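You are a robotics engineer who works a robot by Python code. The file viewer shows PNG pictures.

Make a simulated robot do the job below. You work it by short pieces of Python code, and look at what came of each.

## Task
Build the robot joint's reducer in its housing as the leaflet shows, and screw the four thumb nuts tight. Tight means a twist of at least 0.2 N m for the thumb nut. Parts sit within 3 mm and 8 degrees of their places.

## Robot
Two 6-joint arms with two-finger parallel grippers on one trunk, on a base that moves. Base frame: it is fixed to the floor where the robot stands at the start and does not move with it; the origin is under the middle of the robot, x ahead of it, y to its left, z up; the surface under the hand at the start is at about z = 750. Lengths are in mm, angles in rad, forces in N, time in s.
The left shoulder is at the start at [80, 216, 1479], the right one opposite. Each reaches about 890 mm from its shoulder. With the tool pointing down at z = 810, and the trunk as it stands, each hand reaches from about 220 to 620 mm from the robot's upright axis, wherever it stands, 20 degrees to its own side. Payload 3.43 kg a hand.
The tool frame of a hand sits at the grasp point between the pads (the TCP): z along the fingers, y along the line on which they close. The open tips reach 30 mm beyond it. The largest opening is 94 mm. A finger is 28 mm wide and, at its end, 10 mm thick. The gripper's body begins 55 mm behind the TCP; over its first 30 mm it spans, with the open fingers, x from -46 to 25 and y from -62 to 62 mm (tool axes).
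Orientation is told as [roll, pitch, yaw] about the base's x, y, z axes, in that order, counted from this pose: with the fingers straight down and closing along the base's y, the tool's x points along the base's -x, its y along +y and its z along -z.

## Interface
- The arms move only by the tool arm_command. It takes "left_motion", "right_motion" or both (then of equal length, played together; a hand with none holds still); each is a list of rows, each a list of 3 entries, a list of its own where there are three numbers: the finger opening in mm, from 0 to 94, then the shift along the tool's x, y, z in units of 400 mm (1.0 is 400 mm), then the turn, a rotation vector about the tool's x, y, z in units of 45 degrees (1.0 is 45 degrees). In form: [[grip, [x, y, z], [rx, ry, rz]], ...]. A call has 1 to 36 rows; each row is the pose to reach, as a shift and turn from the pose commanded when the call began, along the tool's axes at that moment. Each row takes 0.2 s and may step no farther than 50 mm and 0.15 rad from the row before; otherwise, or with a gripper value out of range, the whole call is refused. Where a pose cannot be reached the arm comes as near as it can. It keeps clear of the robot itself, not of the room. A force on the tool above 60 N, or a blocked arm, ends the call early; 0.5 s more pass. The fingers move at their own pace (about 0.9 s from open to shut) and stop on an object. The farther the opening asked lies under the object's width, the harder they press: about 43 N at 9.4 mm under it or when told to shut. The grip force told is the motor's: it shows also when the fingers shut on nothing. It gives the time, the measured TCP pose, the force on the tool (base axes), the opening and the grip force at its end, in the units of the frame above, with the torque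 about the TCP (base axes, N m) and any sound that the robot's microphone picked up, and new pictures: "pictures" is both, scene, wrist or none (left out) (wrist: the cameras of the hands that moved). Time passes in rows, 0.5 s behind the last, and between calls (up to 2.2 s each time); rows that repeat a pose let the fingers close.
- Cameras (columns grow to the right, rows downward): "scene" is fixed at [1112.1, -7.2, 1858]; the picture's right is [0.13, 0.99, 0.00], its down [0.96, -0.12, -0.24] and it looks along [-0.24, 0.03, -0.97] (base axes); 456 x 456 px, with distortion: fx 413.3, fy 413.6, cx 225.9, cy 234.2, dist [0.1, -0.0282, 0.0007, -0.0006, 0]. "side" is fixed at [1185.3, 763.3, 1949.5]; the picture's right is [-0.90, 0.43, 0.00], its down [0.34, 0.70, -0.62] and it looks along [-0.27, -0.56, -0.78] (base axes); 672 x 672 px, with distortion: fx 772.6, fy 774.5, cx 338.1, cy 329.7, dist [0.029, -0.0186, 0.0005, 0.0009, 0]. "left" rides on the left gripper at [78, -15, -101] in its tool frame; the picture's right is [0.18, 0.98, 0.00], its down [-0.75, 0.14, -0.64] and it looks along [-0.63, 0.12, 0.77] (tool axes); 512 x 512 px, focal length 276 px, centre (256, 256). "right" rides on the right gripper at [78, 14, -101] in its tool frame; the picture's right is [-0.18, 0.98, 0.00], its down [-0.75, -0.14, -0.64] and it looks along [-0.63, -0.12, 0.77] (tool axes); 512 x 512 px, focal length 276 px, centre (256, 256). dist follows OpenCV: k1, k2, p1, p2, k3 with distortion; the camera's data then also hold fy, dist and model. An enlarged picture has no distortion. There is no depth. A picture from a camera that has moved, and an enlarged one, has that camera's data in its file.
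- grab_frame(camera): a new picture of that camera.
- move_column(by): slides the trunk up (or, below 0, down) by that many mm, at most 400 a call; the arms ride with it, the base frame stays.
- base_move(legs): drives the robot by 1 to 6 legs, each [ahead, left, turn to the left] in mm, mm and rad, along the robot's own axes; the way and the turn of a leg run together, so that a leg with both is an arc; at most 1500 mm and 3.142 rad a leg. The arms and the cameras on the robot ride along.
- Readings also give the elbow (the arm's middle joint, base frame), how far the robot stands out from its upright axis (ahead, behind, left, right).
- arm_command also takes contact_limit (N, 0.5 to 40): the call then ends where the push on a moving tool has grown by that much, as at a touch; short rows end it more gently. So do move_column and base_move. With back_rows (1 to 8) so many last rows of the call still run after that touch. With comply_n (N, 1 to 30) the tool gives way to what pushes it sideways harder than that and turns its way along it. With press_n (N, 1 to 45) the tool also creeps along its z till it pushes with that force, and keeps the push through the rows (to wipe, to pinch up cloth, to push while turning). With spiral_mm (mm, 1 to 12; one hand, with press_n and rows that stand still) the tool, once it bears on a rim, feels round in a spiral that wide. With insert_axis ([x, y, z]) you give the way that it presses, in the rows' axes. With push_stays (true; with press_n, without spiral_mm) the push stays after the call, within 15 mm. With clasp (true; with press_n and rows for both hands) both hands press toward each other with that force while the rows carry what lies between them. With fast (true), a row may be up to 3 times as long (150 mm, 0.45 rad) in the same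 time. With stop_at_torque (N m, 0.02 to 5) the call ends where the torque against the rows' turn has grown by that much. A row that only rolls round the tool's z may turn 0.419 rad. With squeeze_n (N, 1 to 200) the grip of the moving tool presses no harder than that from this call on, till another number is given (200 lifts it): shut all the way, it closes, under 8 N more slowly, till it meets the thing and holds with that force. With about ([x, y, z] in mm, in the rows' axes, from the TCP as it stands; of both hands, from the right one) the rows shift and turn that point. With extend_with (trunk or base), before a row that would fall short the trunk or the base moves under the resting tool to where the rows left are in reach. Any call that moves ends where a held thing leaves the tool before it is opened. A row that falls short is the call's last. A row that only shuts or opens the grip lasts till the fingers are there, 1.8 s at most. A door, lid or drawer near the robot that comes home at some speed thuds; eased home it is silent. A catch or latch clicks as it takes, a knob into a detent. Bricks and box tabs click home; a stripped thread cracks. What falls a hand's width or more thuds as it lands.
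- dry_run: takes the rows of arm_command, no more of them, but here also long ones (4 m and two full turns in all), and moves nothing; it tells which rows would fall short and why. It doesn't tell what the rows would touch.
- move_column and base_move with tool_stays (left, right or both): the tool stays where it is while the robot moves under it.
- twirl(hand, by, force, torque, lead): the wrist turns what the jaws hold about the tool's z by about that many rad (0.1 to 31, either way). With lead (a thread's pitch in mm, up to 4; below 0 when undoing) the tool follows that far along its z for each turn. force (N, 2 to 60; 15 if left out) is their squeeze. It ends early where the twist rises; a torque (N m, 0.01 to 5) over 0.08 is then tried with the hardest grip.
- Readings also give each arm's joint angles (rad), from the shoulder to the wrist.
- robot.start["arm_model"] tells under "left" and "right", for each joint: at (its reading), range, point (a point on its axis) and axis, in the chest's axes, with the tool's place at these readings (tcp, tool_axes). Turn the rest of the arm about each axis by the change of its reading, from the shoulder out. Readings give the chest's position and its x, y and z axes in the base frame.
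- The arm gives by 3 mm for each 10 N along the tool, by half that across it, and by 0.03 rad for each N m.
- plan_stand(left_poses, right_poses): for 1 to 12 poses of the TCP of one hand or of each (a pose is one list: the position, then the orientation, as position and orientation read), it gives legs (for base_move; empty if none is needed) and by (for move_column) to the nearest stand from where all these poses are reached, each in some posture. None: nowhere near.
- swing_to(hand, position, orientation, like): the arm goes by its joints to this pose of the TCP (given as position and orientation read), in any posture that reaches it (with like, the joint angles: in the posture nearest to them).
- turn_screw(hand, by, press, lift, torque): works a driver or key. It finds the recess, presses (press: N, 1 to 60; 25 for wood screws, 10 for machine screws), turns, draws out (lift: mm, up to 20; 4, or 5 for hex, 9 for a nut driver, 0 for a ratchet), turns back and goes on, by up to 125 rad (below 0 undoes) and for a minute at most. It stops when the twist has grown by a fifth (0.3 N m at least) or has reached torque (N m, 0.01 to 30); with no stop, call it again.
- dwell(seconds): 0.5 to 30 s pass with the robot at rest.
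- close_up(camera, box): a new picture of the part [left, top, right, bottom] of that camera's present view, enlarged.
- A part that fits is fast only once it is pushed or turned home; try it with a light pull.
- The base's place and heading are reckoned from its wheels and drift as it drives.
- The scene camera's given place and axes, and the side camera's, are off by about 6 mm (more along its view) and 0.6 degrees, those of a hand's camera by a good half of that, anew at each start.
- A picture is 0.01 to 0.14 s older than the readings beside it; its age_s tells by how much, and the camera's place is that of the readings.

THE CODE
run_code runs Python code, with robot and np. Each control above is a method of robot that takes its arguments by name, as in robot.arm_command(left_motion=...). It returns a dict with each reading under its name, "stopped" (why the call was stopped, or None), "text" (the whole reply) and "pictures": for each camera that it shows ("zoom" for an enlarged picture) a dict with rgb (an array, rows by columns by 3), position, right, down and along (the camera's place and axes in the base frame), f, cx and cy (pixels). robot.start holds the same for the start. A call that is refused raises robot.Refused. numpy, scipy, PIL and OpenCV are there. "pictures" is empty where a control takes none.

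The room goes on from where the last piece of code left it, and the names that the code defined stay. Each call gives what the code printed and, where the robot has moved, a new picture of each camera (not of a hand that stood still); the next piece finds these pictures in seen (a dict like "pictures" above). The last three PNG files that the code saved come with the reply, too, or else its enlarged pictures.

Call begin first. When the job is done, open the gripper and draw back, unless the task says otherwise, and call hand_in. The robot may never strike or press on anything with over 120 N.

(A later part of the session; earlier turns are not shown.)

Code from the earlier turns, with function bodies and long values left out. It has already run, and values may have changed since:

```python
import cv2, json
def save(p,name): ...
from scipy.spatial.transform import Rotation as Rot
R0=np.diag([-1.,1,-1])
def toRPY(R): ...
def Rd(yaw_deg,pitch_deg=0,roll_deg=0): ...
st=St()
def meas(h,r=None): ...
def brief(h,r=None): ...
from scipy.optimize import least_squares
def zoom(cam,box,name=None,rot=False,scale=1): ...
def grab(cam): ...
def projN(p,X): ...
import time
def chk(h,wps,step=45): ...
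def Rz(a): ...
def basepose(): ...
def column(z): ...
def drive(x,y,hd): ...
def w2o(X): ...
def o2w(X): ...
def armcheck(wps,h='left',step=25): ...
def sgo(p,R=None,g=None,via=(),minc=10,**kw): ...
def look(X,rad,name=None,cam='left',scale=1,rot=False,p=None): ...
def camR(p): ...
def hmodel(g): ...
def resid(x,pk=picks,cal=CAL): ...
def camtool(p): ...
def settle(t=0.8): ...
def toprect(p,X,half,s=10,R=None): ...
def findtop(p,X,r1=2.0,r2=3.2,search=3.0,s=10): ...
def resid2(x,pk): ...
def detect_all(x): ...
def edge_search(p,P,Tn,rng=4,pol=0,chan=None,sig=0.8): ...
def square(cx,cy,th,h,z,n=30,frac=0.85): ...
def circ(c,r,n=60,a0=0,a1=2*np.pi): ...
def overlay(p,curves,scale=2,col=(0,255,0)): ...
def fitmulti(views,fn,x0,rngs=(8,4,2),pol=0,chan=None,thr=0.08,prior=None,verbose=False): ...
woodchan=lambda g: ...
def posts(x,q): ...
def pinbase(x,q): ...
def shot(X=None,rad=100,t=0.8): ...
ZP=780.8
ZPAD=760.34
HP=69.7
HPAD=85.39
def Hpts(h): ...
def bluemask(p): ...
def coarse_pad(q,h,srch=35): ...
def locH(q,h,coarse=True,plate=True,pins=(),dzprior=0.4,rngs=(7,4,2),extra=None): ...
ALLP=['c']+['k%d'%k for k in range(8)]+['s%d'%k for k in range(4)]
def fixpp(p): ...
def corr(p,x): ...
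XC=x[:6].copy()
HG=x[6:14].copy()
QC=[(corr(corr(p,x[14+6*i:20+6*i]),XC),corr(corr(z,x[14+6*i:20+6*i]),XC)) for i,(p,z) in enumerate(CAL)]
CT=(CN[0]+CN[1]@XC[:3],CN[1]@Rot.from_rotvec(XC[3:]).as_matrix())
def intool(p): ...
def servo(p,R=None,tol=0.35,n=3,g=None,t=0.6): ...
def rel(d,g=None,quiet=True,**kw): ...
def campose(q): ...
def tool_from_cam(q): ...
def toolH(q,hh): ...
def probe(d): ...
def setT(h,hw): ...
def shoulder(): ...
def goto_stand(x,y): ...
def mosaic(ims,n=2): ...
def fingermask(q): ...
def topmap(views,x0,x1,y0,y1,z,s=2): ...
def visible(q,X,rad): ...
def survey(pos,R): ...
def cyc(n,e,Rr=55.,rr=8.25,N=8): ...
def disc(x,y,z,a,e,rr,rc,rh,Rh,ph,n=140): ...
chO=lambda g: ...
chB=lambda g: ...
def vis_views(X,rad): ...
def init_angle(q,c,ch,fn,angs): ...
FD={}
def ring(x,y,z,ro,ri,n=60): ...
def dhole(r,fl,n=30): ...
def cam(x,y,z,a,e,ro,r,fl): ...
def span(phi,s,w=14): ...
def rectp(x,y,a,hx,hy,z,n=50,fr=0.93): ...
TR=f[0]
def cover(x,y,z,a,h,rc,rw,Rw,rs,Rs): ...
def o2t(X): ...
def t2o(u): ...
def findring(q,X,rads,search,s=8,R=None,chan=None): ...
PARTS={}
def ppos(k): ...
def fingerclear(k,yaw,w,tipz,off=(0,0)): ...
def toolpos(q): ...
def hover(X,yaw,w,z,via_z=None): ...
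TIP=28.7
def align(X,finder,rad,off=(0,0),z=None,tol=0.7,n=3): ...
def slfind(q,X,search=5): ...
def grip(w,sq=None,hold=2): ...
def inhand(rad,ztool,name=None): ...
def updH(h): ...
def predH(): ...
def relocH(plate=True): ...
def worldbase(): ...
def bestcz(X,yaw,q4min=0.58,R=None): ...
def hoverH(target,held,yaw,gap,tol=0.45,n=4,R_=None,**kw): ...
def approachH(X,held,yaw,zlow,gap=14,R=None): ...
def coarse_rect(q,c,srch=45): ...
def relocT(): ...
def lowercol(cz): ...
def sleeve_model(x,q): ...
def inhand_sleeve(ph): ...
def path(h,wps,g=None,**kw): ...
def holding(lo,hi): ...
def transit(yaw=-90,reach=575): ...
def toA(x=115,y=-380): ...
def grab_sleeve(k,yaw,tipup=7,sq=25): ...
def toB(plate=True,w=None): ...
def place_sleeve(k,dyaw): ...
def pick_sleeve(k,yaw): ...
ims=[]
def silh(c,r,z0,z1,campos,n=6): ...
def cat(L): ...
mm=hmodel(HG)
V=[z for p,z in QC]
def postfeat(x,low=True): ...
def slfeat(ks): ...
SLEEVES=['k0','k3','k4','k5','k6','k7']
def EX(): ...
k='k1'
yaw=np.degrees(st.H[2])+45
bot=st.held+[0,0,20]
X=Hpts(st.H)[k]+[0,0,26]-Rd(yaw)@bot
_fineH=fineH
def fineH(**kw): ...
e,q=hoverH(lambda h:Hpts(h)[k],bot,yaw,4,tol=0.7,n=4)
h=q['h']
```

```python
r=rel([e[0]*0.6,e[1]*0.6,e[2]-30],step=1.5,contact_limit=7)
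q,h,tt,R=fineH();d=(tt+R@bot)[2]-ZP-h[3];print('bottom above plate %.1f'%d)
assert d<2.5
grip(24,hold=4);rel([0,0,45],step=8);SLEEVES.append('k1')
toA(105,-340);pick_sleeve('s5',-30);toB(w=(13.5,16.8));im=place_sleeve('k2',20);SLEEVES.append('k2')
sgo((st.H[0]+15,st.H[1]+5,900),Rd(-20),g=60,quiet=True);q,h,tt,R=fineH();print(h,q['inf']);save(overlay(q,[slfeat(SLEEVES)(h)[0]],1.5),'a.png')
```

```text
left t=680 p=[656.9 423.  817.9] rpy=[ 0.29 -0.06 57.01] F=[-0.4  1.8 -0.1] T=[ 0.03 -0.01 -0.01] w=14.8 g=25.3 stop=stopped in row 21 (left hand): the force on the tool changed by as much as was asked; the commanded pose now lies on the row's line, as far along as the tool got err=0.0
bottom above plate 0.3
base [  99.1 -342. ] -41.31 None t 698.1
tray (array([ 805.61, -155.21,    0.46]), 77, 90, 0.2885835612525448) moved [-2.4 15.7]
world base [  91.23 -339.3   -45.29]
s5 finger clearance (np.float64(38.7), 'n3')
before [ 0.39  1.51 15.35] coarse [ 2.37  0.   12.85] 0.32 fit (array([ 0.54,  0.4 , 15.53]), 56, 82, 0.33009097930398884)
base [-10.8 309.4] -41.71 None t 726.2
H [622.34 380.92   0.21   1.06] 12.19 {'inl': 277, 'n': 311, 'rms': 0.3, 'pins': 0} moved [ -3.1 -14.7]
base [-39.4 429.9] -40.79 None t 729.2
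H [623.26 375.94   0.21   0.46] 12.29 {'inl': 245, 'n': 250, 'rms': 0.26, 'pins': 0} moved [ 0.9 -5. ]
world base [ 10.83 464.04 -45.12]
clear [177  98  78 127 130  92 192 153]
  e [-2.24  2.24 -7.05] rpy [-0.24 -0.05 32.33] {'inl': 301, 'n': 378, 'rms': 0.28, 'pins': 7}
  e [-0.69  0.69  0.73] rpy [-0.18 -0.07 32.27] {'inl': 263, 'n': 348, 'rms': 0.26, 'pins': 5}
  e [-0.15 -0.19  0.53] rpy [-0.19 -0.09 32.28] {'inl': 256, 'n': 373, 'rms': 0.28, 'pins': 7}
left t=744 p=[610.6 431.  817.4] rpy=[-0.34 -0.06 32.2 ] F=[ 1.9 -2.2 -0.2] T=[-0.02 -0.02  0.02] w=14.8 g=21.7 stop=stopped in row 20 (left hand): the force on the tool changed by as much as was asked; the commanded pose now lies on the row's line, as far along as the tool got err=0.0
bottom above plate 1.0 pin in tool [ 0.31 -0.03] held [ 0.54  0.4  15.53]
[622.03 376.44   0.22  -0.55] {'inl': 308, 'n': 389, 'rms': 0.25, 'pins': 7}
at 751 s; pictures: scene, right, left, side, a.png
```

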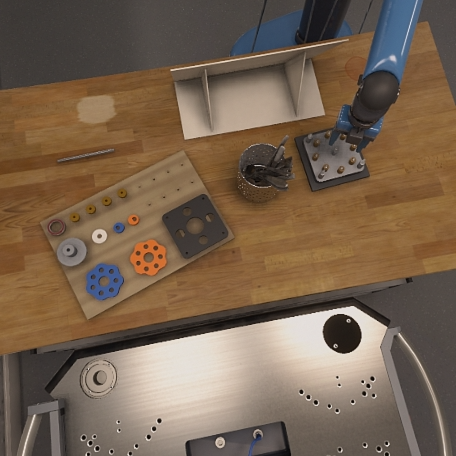

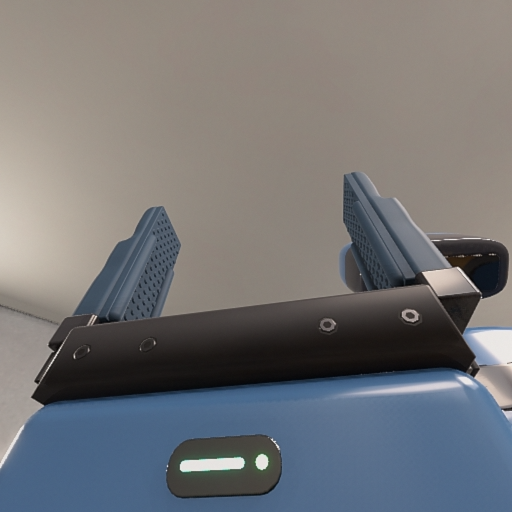

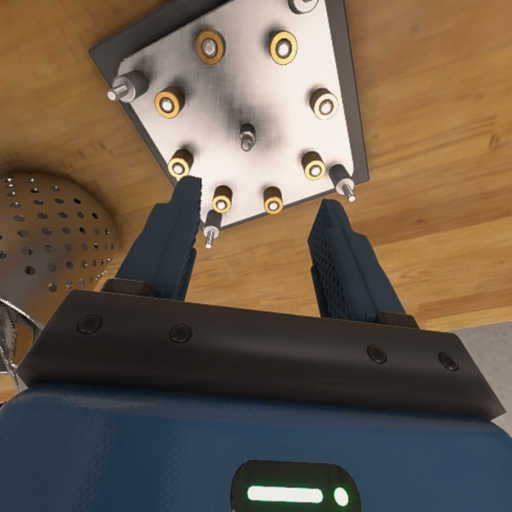

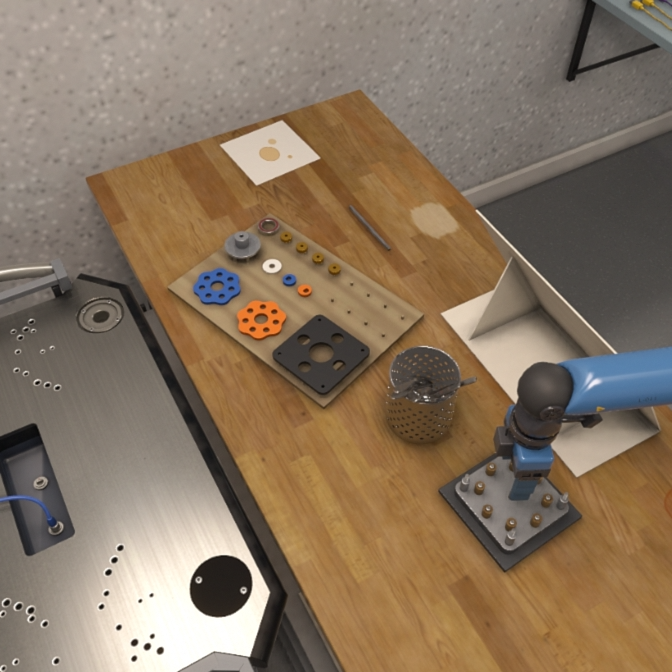

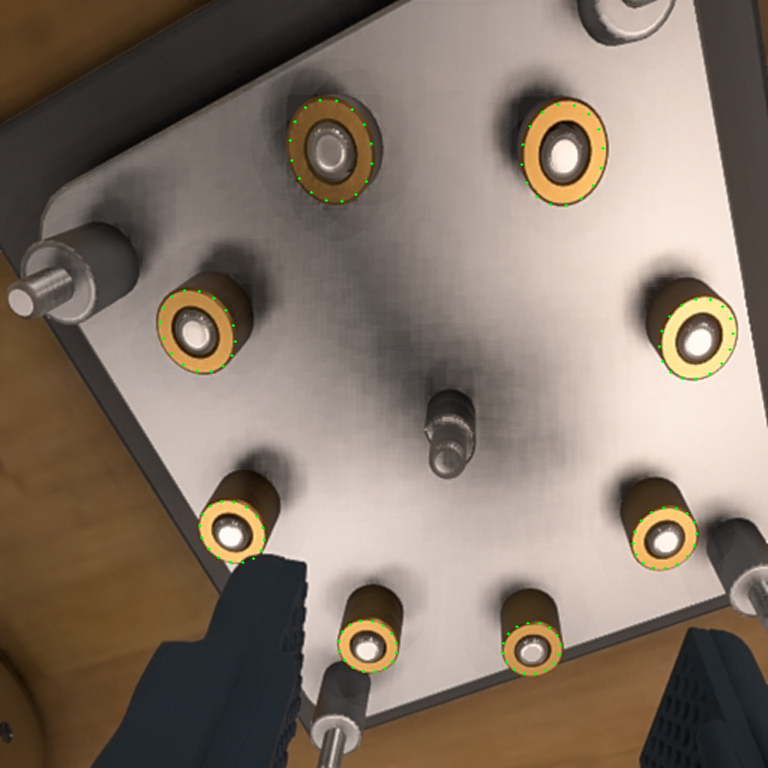

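```python
def inL(p):
    q=dict(fixpp(p));q['position']=R0@CT[0];q['right'],q['down'],q['along']=(R0@CT[1]).T;return q
def pose_model(M,x):
    """M=(P,T) in part frame; x=(x,y,z,a[,rx,ry])"""
    R=Rz(x[3])
    if len(x)>4: R=Rot.from_rotvec([x[4],x[5],0]).as_matrix()@R
    return M[0]@R.T+x[:3],M[1]@R.T
def finger_occ(w):
    """mask function for L-frame points hidden by the fingers at opening w"""
    c=R0@CT[0]
    def f(P):
        hid=np.zeros(len(P),bool)
        for t in np.linspace(0.0,0.75,150)[1:]:
            X=P+(c-P)*t;zt=-X[:,2];y=np.abs(X[:,1]-0.45)-w/2;th_=np.where(zt>14,10.5,np.where(zt>-5,15,20));i0=np.where(zt<17,-1.8,-0.2)
            hid|=(zt<TIP+0.8)&(zt>-60)&(X[:,0]>-15)&(X[:,0]<17.5)&(y>i0)&(y<th_+1)
        return ~hid
    return f
def fitpart(z,M,x0,chan=None,pol=1,rngs=(14,7,4,2),prior=None,vis=None,thr=0.03):
    x0=np.array(x0,float);xi=x0.copy();prior=np.array(prior if prior is not None else [20,20,3,0.3,.03,.03][:len(x0)])
    for rng in rngs:
        P,T=pose_model(M,x0);e,n,w=edge_search(z,P,T,rng,pol,chan);k=w>thr
        if vis is not None: k&=vis(P)
        f=lambda x:np.r_[((projN(z,pose_model(M,x)[0])-e)*n).sum(1)[k],(x-xi)/prior*0.3]
        s_=least_squares(f,x0,loss='cauchy',f_scale=max(0.5,rng/6),x_scale=[1,1,1,.02,.02,.02][:len(x0)]);x0=s_.x
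    r_=s_.fun[:k.sum()];inl=np.abs(r_)<0.7
    return x0,dict(inl=int(inl.sum()),n=int(k.sum()),rms=round(float(np.sqrt(np.mean(r_[inl]**2))),2))
def Lshot(X,rad,t=0.8):
    """zoomed picture in the level tool frame, round point X (L frame)"""
    if t: settle(t)
    raw=grab('left');p=inL(raw);c=projN(p,np.array(X[:3],float)+np.array([[dx,dy,0] for dx in(-rad,rad) for dy in(-rad,rad)])*0.85)
    m=(c.max(0)+c.min(0))/2;s=min(max((c.max(0)-c.min(0)).max()/2,30),256);m=np.clip(m,s,512-s)
    zr=zoom('left',[m[0]-s,m[1]-s,m[0]+s,m[1]+s]);z=inL(zr);z['world']=corr(zr,XC);return z
def RL(): return st.cmd['left'][1]@R0
def o2L(X):
    t,R=meas('left');return (R@R0).T@(np.array(X)-t)
def yawnow(): return toRPY(meas('left')[1])[2]
def moveL(d,da=0,**kw):
    """shift by d in the level tool frame (z is true vertical) and turn by da about the TCP"""
    p,R=st.cmd['left'];y=yawnow()
    return path('left',[(p+Rz(y)@np.array(d,float),Rz(da)@R)],quiet=True,**kw)
def level(yaw=None):
    Rm=meas('left')[1];Rt=Rd(np.degrees(yawnow()) if yaw is None else yaw);p,R=st.cmd['left'];st.cmd['left']=(p,R)
    return path('left',[(p,Rt@Rm.T@R)],quiet=True,hold=1)
def show(z,M,x,scale=1): return overlay(z,[pose_model(M,x)[0]],scale)
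MCO=cam(0,0,0,0,3,14.0,6.4,4.38);MCB=cam(0,0,0,0,-3,14.0,6.4,4.38)
ZT=763.0
for k,t_ in dict(dO=8,dB=8,camO=8,camB=8,wash=3,hub=51,brg=12,cov=17.5,n0=12,n1=12,n2=12,n3=12).items(): PARTS[k]['top']=ZT+t_
toA(110,-370)
X=ppos('camO');yaw=np.degrees(st.TR[2])-90;print(fingerclear('camO',yaw,40,ZT))
lowercol(min(1400,bestcz([X[0],X[1],785],yaw,0.9)))
hover(X,yaw,40,ZT+8+TIP+18,880);settle()
XL=o2L(X);z=Lshot(XL,24,t=0)
C,sc=findring(z,XL,[(14,-1)],6,chan=chO);print(C,sc)
x,inf=fitpart(z,MCO,[C[0]-3,C[1],C[2],0],chO,vis=finger_occ(40));print(x,np.degrees(x[3]),inf);save(show(z,MCO,x),'a.png')
```

```text
base [ 111.8 -390.2] -40.97 None t 762.8
tray (array([ 808.75, -151.64,    0.47]), 63, 79, 0.17576316506721065) moved [ 3.2 22.5]
world base [  95.63 -385.73  -45.42]
(np.float64(20.9), 'camB')
[  2.79  -2.81 -47.31] 0.80927574634552
[ -0.85  -2.87 -45.92  -0.  ] -0.14465066494184917 {'inl': 104, 'n': 105, 'rms': 0.21}
at 769 s; pictures: scene, right, left, side, a.png
```

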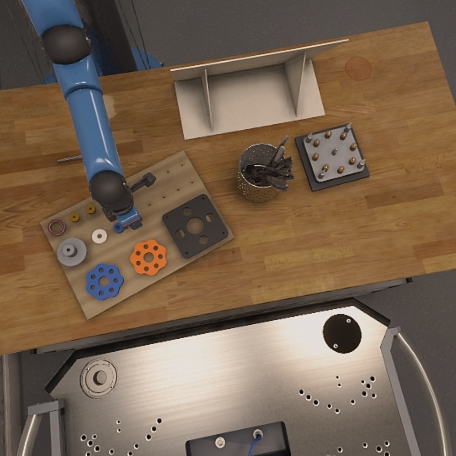

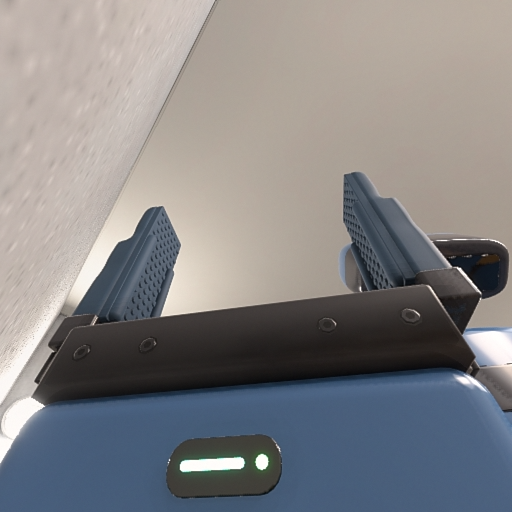

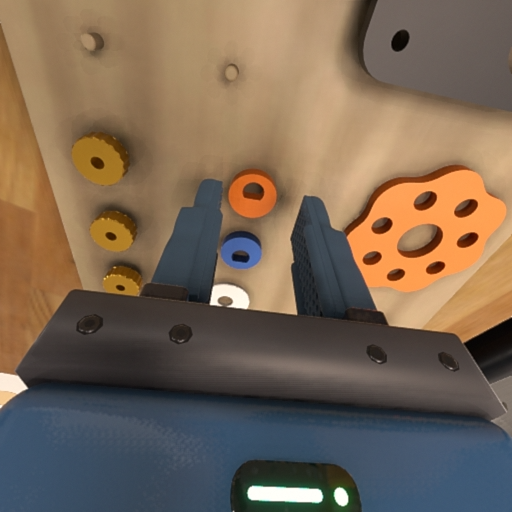

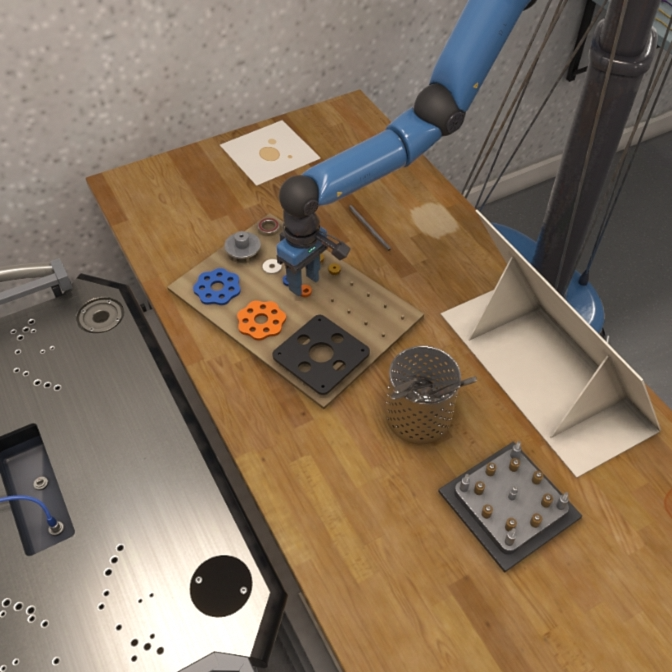

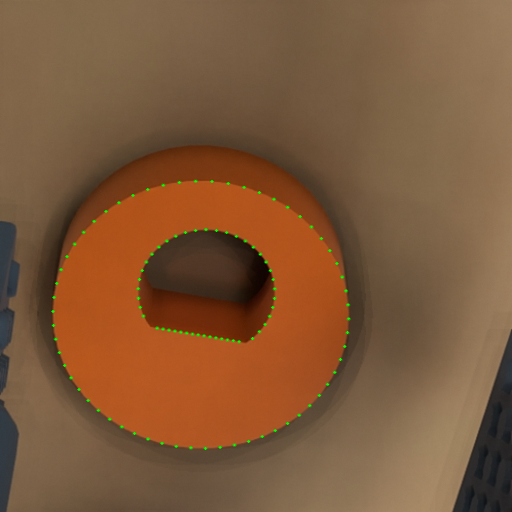

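```python
GC=np.array([1.0,0.45])
def descend_pick(x,M,chan,ctr,thick,w,rad,tipup=1.2,sq=25,touch=True,pol=1,dang=None):
    """x: part pose in L. ctr: grip point in the part frame. returns in-hand pose"""
    def gp(x): return x[:3]+Rz(x[3])@np.r_[ctr,0]
    zt=-(TIP-thick)          # part top in L when the tips are on the tray
    for stage in (0,1):
        d=gp(x)-np.r_[GC,zt-(4.5 if touch else tipup)]
        if stage==1 and np.linalg.norm(d[:2])<0.7 and abs(d[2])<1: break
        if stage==0: moveL([d[0],d[1],0],hold=1);r=moveL([0,0,d[2]],step=3,contact_limit=5)
        else: r=moveL(d,step=2,contact_limit=5)
        if r['stopped']: raise RuntimeError('touched on the way down')
        x=np.r_[x[:3]-d,x[3]];z=Lshot(x,rad);x,inf=fitpart(z,M,x,chan,pol,vis=finger_occ(w));print(' low',x,inf)
    if touch:
        r=moveL([0,0,-8],step=0.8,contact_limit=3.5)
        z=Lshot(x,rad,t=0.5);x,inf=fitpart(z,M,np.r_[x[:2],zt,x[3]],chan,pol,vis=finger_occ(w));print(' at touch',x,inf,'expected top',zt,st.r['left_contact_force'])
        if not r['stopped']: raise RuntimeError('no touch')
        if tipup: moveL([0,0,tipup],hold=1)
    grip(0,sq,hold=7);print(' ',brief('left'))
    r=moveL([0,0,10],step=2.5,contact_limit=15)
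    if r['stopped']: raise RuntimeError('stuck')
    w=st.r['left_width'];z=Lshot(x,rad);g=gp(x);x0=np.r_[x[0],x[1]+GC[1]-g[1],x[2]-(tipup if touch else 0),x[3]]
    x,inf=fitpart(z,M,x0,chan,pol,vis=finger_occ(w));print(' in hand',x,np.degrees(x[3]).round(2),inf,'w',w)
    x6,inf=fitpart(z,M,np.r_[x,0,0],chan,pol,rngs=(4,2),vis=finger_occ(w));print(' with tilt',x6[:3],np.degrees(x6[3:]),inf)
    return x,z
x,z=descend_pick(x,MCO,chO,(3,0),8,40,24);save(show(z,MCO,x,1.5),'a.png')
```

```text
low [ -0.64  -0.26 -24.83  -0.  ] {'inl': 104, 'n': 105, 'rms': 0.23}
 low [ -2.49   0.65 -25.47  -0.  ] {'inl': 104, 'n': 105, 'rms': 0.26}
left t=776 p=[ 781.5 -166.6  792.1] rpy=[ -0.06   0.11 -62.91] F=[-0.4  0.3  0.2] T=[-0.02  0.   -0.01] w=39.6 g=0.1 stop=stopped in row 10 (left hand): the force on the tool changed by as much as was asked; the commanded pose now lies on the row's line, as far along as the tool got err=0.0
 at touch [ -2.39   0.92 -20.11  -0.  ] {'inl': 101, 'n': 103, 'rms': 0.26} expected top -20.7 [0.6, 0.2, 0.5]
  left t=780 p=[ 780.1 -167.   793.8] rpy=[ -0.06   0.23 -62.91] F=[-0.6  1.   0.7] T=[ 0.04  0.01 -0.01] w=26.6 g=25.6 stop=None
 in hand [ -2.44   0.5  -21.01  -0.01] -0.62 {'inl': 46, 'n': 49, 'rms': 0.22} w 26.6
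 with tilt [ -2.37   0.51 -21.13] [-0.54 -0.06 -0.14] {'inl': 47, 'n': 49, 'rms': 0.21}
at 782 s; pictures: scene, left, side, a.png
```

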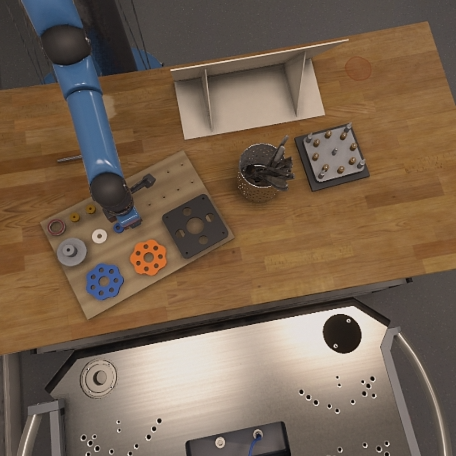

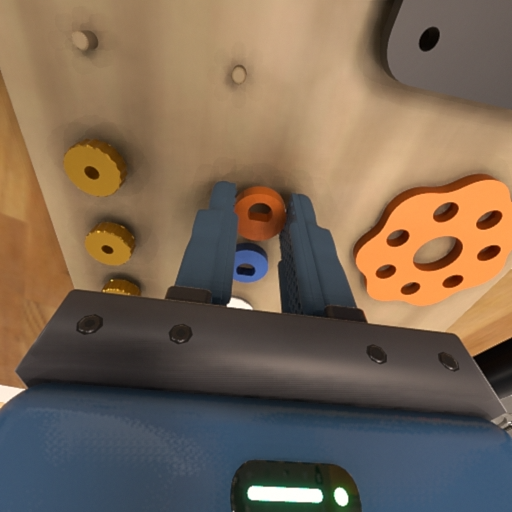

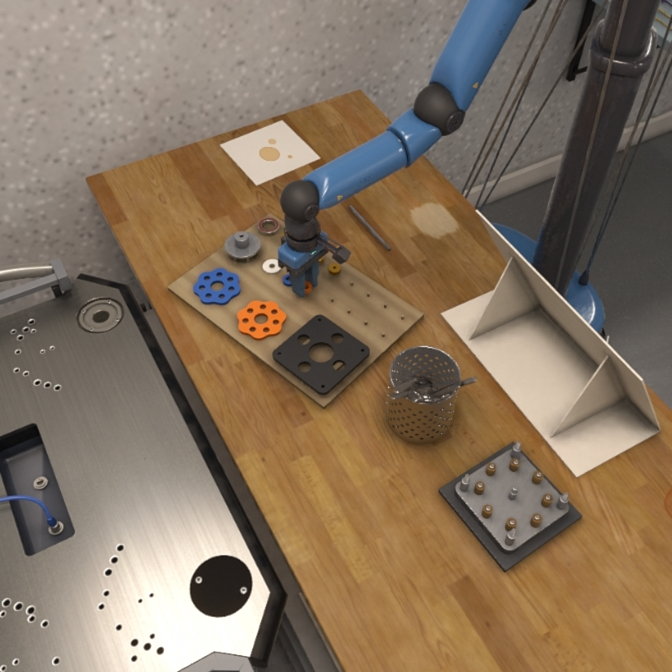

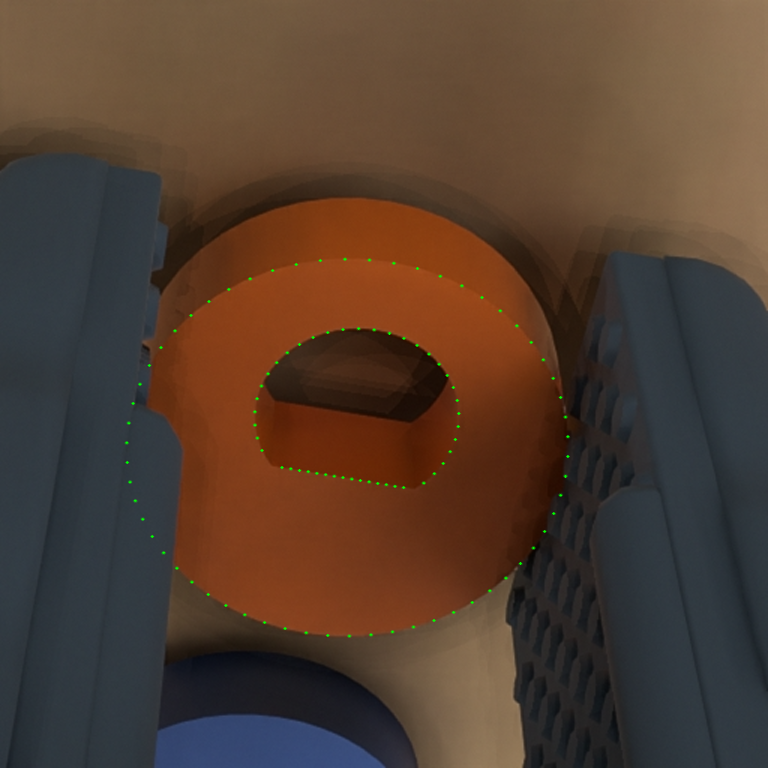

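```python
def alignH(target,xL,thick,ang,gap,tol=0.4,atol=0.6,n=4,verbose=True,**kw):
    """bring the part origin's underside (pose xL in L) gap above target(h), part angle = h[2]+ang"""
    held=R0@np.r_[xL[:2],xL[2]-thick]
    for i in range(n):
        q,h,tt,R=fineH(**kw)
        e=target(h)+[0,0,h[3]+gap]-(tt+R@held);rpy=toRPY(R)
        da=0 if ang is None else (h[2]+ang-rpy[2]-xL[3]+np.pi)%(2*np.pi)-np.pi
        if verbose: print('  e',e.round(2),'da %.2f'%np.degrees(da),'tilt',np.degrees(rpy[:2]).round(2),q['inf'])
        if (np.linalg.norm(e[:2])<tol and abs(e[2])<1.2 and abs(np.degrees(da))<atol) or i==n-1: break
        p,Rc=st.cmd['left'];Q=np.eye(3)
        if abs(np.degrees(da))>atol*0.6: Q=Rz(da)
        if np.abs(rpy[:2]).max()>np.radians(0.35): Q=Q@Rd(np.degrees(rpy[2]))@R.T
        k_=0.8 if np.linalg.norm(e[:2])<1.5 else 1
        path('left',[(p+e*[k_,k_,1]+R@held-Q@R@held,Q@Rc)],quiet=True,hold=1,step=3 if gap<6 else 10,contact_limit=8)
    return e,da,q
def depth(xL,thick,target,**kw):
    q,h,tt,R=fineH(**kw);P=tt+R@R0@np.r_[xL[:2],xL[2]-thick]
    d=P[2]-ZP-h[3];print('  underside above plate %.1f'%d,'xy off',(P-target(h))[:2].round(2),'F',st.r['left_contact_force']);return d,q
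def ctr(z,ey=0): return lambda h:np.array([h[0]-ey*np.sin(h[2]),h[1]+ey*np.cos(h[2]),ZP+z])
PARTS['camO']['gone']=True;xh=x.copy()
rel([0,0,25],step=8);toB(w=(25.5,28.5))
yaw=np.degrees(st.H[2]-xh[3])-90;held=R0@np.r_[xh[:2],xh[2]-8]
approachH(ctr(32)(st.H),held,yaw,803,gap=10);print(armcheck([(st.cmd['left'][0]-[0,0,45],None)]))
z=Lshot(xh,24);xh,inf=fitpart(z,MCO,xh,chO,vis=finger_occ(26.6),rngs=(6,3,2));print(xh,inf)
e,da,q=alignH(ctr(32),xh,8,-np.pi/2,4,tol=0.8,n=3)
r=rel([e[0]*.6,e[1]*.6,e[2]-13],step=1.5,contact_limit=6)
e,da,q=alignH(ctr(20),xh,8,-np.pi/2,3,tol=0.35,n=5)
z=Lshot(xh,26,t=0);save(z,'a.png')
```

```text
left t=784 p=[ 779.1 -168.5  887.9] rpy=[ -0.06   0.23 -62.91] F=[-0.7  0.7  0.4] T=[0.04 0.02 0.01] w=26.6 g=25.1 stop=None err=4.2
base [-37.3 290.3] -40.79 None t 793.0
H [622.47 377.43   0.22   1.25] 12.65 {'inl': 288, 'n': 320, 'rms': 0.31, 'pins': 0} moved [ -1.6 -20.3]
base [-45.3 420.8] -40.57 None t 795.8
H [622.73 377.51   0.22   1.1 ] 12.66 {'inl': 217, 'n': 221, 'rms': 0.21, 'pins': 0} moved [0.3 0.1]
world base [  5.23 457.52 -45.26]
left t=801 p=[620.2 372.  852.2] rpy=[ -0.17   0.06 -76.95] F=[0.7 0.4 0.7] T=[ 0.01  0.01 -0.02] w=26.6 g=25.7 stop=None err=4.0
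(np.float64(4.453834155549483e-12), array([138,  54,  42, 105, 101, 144, 147, 100]), 341, np.float64(0.6901289012745766))
[ -2.53   0.48 -20.91  -0.01] {'inl': 63, 'n': 69, 'rms': 0.32}
  e [ 3.05 -0.02 -5.74] da 0.01 tilt [-0.1  -0.09] {'inl': 237, 'n': 419, 'rms': 0.3, 'pins': 6}
  e [-0.8  -1.54  1.89] da 0.03 tilt [-0.15 -0.13] {'inl': 248, 'n': 384, 'rms': 0.3, 'pins': 5}
  e [ 0.44 -0.28 -0.41] da -0.02 tilt [-0.09 -0.08] {'inl': 234, 'n': 405, 'rms': 0.31, 'pins': 6}
  e [-1.18  4.24 -0.52] da 0.04 tilt [-0.05 -0.12] {'inl': 154, 'n': 211, 'rms': 0.21, 'pins': 1}
  e [-0.46 -0.84 -0.5 ] da 0.02 tilt [ 0.02 -0.39] {'inl': 229, 'n': 374, 'rms': 0.32, 'pins': 5}
  e [-0.35 -0.82  0.39] da 0.01 tilt [0.06 0.12] {'inl': 238, 'n': 361, 'rms': 0.26, 'pins': 4}
  e [-0.24 -0.78  0.51] da -0.00 tilt [0.05 0.25] {'inl': 244, 'n': 359, 'rms': 0.27, 'pins': 4}
  e [ 0.1  -0.68  0.04] da -0.05 tilt [-0.    0.19] {'inl': 226, 'n': 373, 'rms': 0.29, 'pins': 5}
at 814 s; pictures: scene, right, left, side, a.png
```

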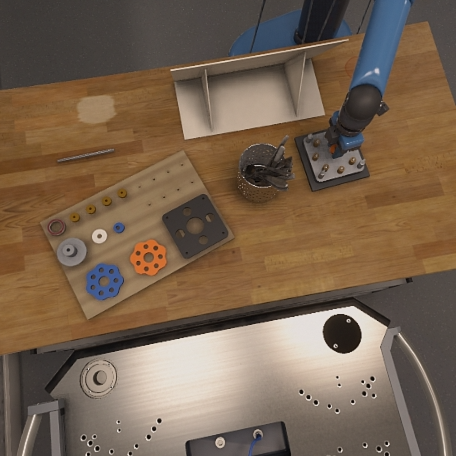

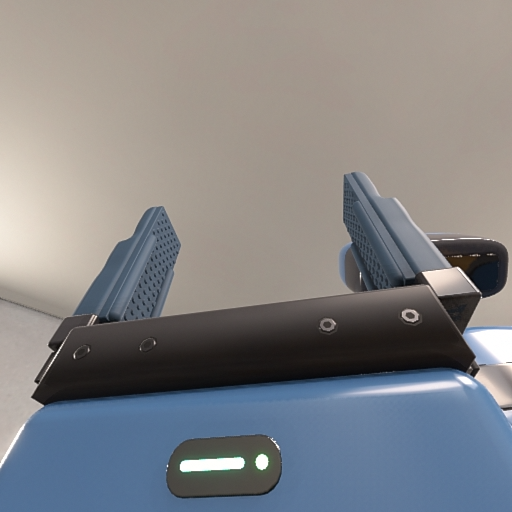

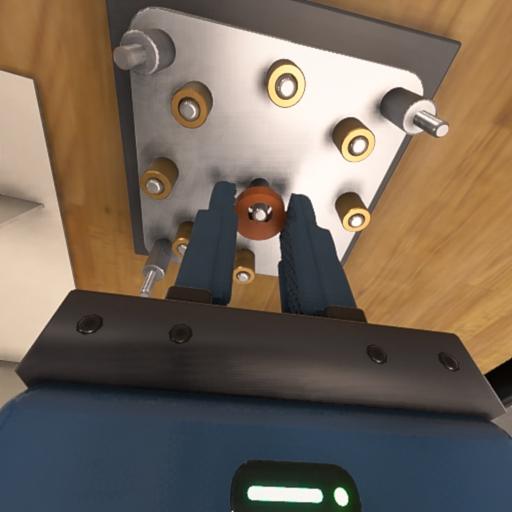

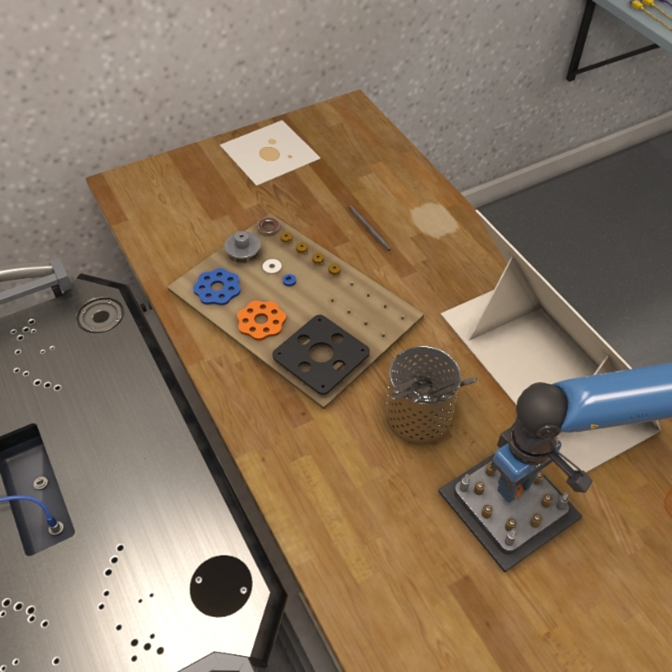

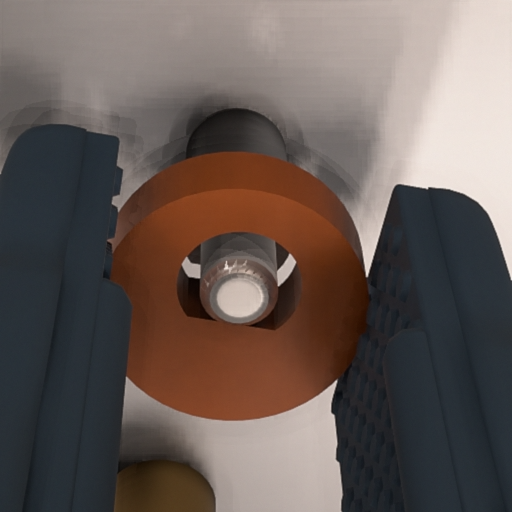

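```python
def locH2(q,h0,pins=ALLP,plate=True,extra=None):
    """multi-start fit with free height"""
    bm=bluemask(q)
    def vis(P):
        a=np.clip(projN(q,P).round().astype(int),0,511);return ~bm[a[:,1],a[:,0]]
    fs=[(lambda x:square(x[0],x[1],x[2],HPAD,ZPAD+x[3],40,0.9),0,woodchan,0.04,0.4)]
    if plate: fs.append((lambda x:square(x[0],x[1],x[2],HP,ZP+x[3],40,0.72),1,None,0.08,1))
    fs+=extra or []
    def run(x,rngs,usepins):
        for rng in rngs:
            ob=[]
            for fn,pol,ch,thr,wt in fs:
                P,T=fn(x);e,n,w=edge_search(q,P,T,rng,pol,ch);ob.append((fn,e,n,(w>thr)&vis(P),wt))
            pt={}
            if usepins:
                for k in pins:
                    X=Hpts(x)[k]+[0,0,x[3]];f=findtop(q,X,*((2.1,2.8) if k[0]=='s' else (2.45,3.3)),search=1.2)
                    if f and f[1]>0.6 and vis(X[None])[0]: pt[k]=projN(q,f[0])
            def f(x):
                o=[((projN(q,fn(x)[0])-e)*n).sum(1)[k]*wt for fn,e,n,k,wt in ob];m=Hpts(x)
                for k,v in pt.items(): o+=[projN(q,m[k]+[0,0,x[3]])-v]*5
                return np.concatenate(o+[[(x[3]-1)/3*0.3]]*3)
            s_=least_squares(f,x,loss='cauchy',f_scale=max(0.5,rng/4),x_scale=[1,1,.01,1]);x=s_.x
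        inl=np.abs(s_.fun)<0.8
        return x,dict(inl=int(inl.sum()),n=len(inl),rms=round(float(np.sqrt(np.mean(s_.fun[inl]**2))),2),pins=len(pt))
    c=[run(np.r_[np.array(h0[:3])+[dx,dy,0],dz],(10,5,3),False) for dx,dy,dz in [(0,0,1),(2,0,3),(-2,0,3),(0,2,-1),(0,-2,-1),(0,0,4)]]
    x=max(c,key=lambda a:a[1]['inl'])[0]
    return run(x,(3,2),True)
def fineH(pins=ALLP,plate=True,extra=None,t=0.8,rad=95,mininl=120):
    q=shot((st.H[0],st.H[1],785),rad,t=t)
    h,inf=locH2(q,st.H,pins,plate,EX() if extra is None else extra)
    tt,R=tool_from_cam(q);q['h']=h;q['inf']=inf
    if inf['inl']<mininl: save(overlay(q,[square(h[0],h[1],h[2],HP,ZP+h[3])[0]],1.5),'a.png');raise RuntimeError('weak fit %s'%inf)
    st.H=0.6*st.H+0.4*h[:3]
    return q,h,tt,R
r=settle(1.5);print(brief('left'))
z=Lshot(xh,24);xh,inf=fitpart(z,MCO,xh,chO,vis=finger_occ(26.6),rngs=(8,4,2));print(xh,inf)
t0=time.time();d,q=depth(xh,8,ctr(0));print(q['inf'],q['h'],time.time()-t0)
f=findtop(z,(xh[0],xh[1],xh[2]+(32-d-8)),2.45,3.3,search=2.5);print('pilot top in L',f)
h=q['h'];save(overlay(q,[square(h[0],h[1],h[2],HP,ZP+h[3])[0],square(h[0],h[1],h[2],HPAD,ZPAD+h[3])[0],postfeat(h)[0],slfeat(SLEEVES)(h)[0]],2),'a.png')
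```

```text
left t=816 p=[624.  374.1 833.2] rpy=[  0.     0.23 -76.72] F=[ 0.4 -2.1  0.4] T=[-0.09 -0.01  0.01] w=26.6 g=25.7 stop=None
[ -2.35   0.52 -21.22  -0.01] {'inl': 75, 'n': 81, 'rms': 0.19}
  underside above plate 22.5 xy off [-0.24  0.52] F [0.7, -2.8, -0.4]
{'inl': 256, 'n': 343, 'rms': 0.32, 'pins': 4} [621.64 375.64   0.22   0.43] 3.0256340503692627
pilot top in L (array([ -1.99,   0.91, -19.7 ]), 0.8937815427780151)
at 817 s; pictures: scene, side, a.png
```

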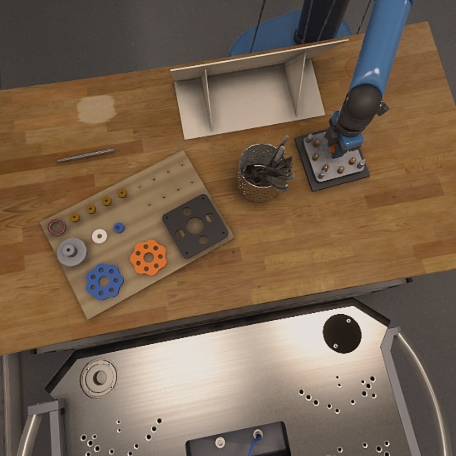

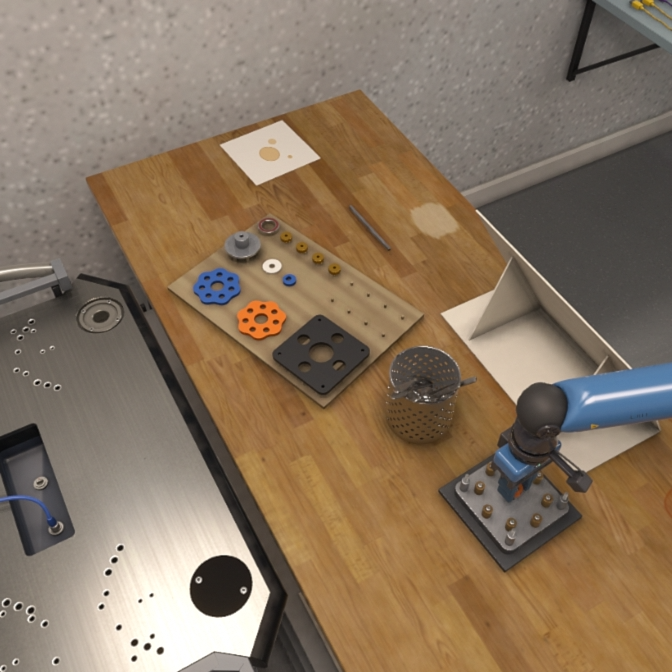

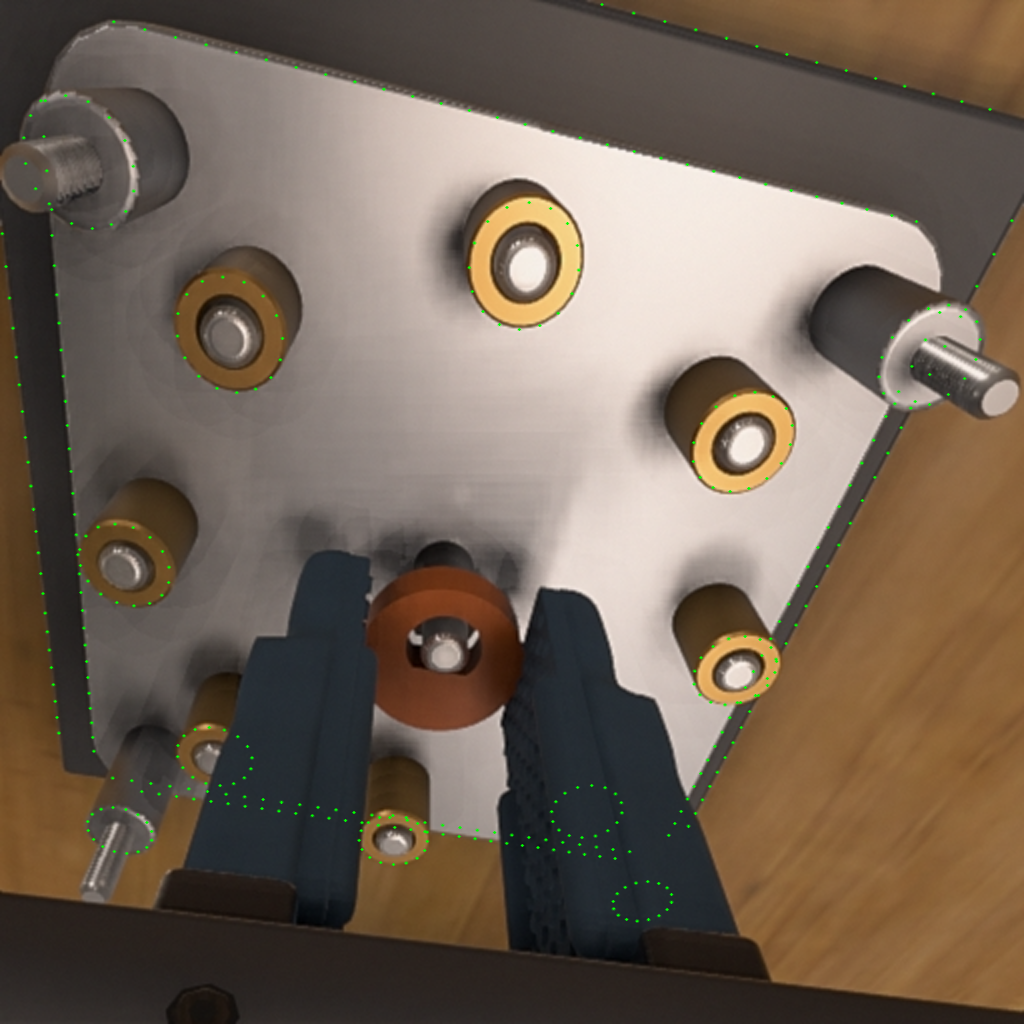

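```python
moveL([0.75,0.3,0],hold=1)
d,q=depth(xh,8,ctr(0))
r=rel([0,0,-d-2],step=1.0,contact_limit=8,quiet=False)
d,q=depth(xh,8,ctr(0))
z=Lshot(xh,26,t=0);save(z,'a.png')
```

```text
underside above plate 23.4 xy off [-1.2   0.23] F [1.2, -0.7, -0.8]
left t=824 p=[623.8 373.5 810.8] rpy=[  0.     0.29 -76.95] F=[0.5 1.1 6.6] T=[ 0.   -0.01  0.01] w=26.6 g=25.2 stop=None err=2.2
  underside above plate -0.2 xy off [-0.2   0.53] F [-0.5, 1.1, 5.2]
at 825 s; pictures: scene, left, side, a.png
```

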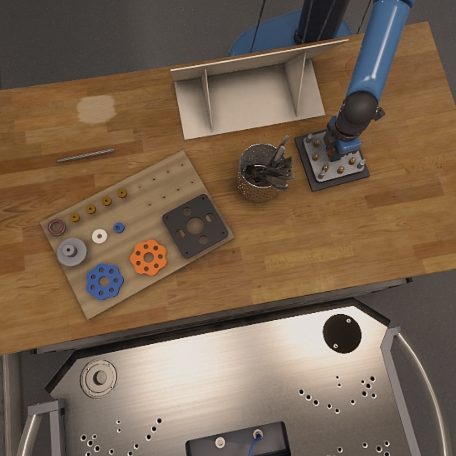

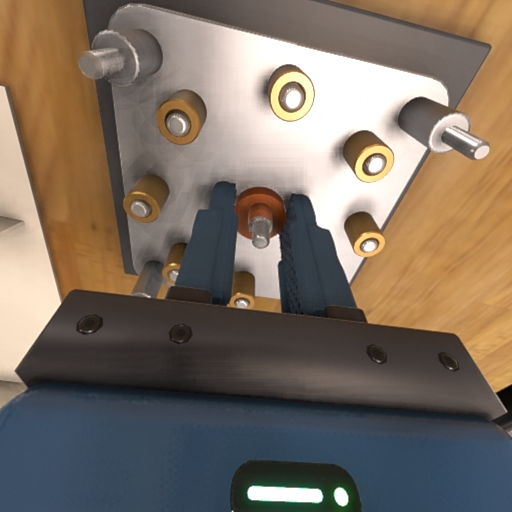

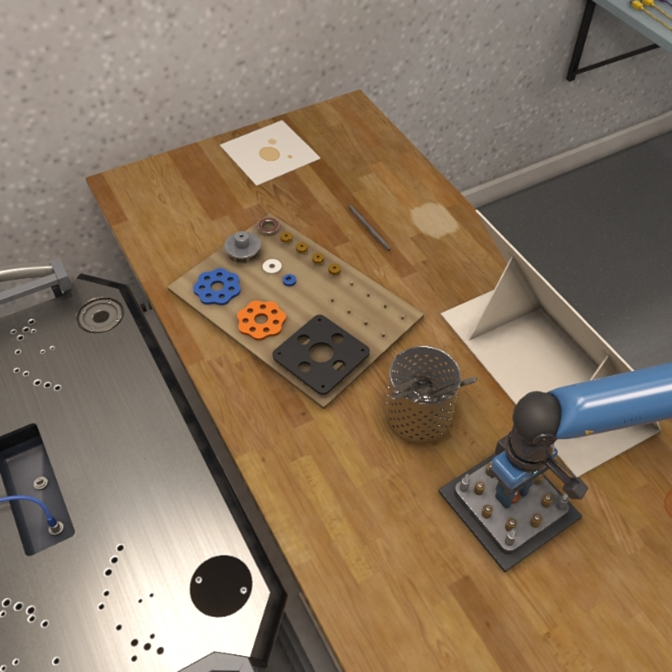

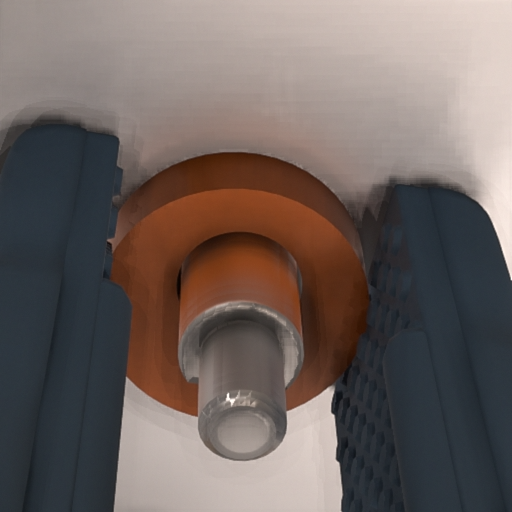

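```python
rel([0,0,1]);grip(38,hold=4);rel([0,0,60],step=8)
def checkpart(M,x0h,chan,rad,pol=1,**kw):
    """fit a placed part; x0h=(x,y,ztop,angle) in the housing frame"""
    q,h,tt,R=fineH(**kw);c=np.r_[h[:2]+Rz(h[2])[:2,:2]@np.array(x0h[:2],float),ZP+h[3]+x0h[2]]
    z=corr(look(c,rad*1.15),XC);bm=bluemask(z)
    def vis(P):
        if chan is chB: 
            t,Rr=tool_from_cam(z);return finger_occ(st.r['left_width'])((P-t)@(Rr@R0))
        a=np.clip(projN(z,P).round().astype(int),0,511);return ~bm[a[:,1],a[:,0]]
    x,inf=fitpart(z,M,np.r_[c,h[2]+x0h[3]],chan,pol,vis=vis,rngs=(12,7,4,2));x6,inf6=fitpart(z,M,np.r_[x,0,0],chan,pol,vis=vis,rngs=(4,2,2),prior=[20,20,5,.3,.2,.2])
    for y,i_ in((x,inf),(x6,inf6)): print('  in housing: xy',(Rz(-h[2])[:2,:2]@(y[:2]-h[:2])).round(2),'top %.2f'%(y[2]-ZP-h[3]),'angle %.1f'%np.degrees(y[3]-h[2]),'tilt',np.degrees(y[4:]).round(1),i_)
    return show(z,M,x6)
im1=checkpart(MCO,(0,0,8,-np.pi/2),chO,22)
MDO=disc(0,0,0,0,3.0,8.2,14.35,6.55,31.3,np.pi/7);MDB=disc(0,0,0,0,3.0,8.2,14.35,6.55,31.3,0)
grip(94,hold=4);toA(120,-380)
for k_ in (-2,-1,0,1):
    a=st.TR[2]+(FD['dO'][3]-TR[2])+k_*2*np.pi/7;print(np.degrees(a),fingerclear('dO',np.degrees(a),94,ZT+2,off=21*np.array([np.cos(a),np.sin(a)])))
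save(im1,'a.png')
```

```text
in housing: xy [0.06 0.43] top 8.10 angle -90.0 tilt [] {'inl': 83, 'n': 84, 'rms': 0.18}
  in housing: xy [0.05 0.48] top 8.22 angle -90.0 tilt [0.1 0.1] {'inl': 83, 'n': 84, 'rms': 0.17}
base [ 128.6 -377.3] -41.14 None t 843.1
tray (array([ 810.38, -150.14,    0.48]), 70, 86, 0.18942691323070446) moved [ 0.6 20.9]
world base [ 110.2  -369.8   -46.07]
-88.31216986164054 (np.float64(31.7), 'dB')
-36.88359843306911 (np.float64(30.9), 'dB')
14.54497299550232 (np.float64(16.1), 'dB')
65.97354442407375 (np.float64(8.5), 'cov')
at 844 s; pictures: scene, right, left, side, a.png
```

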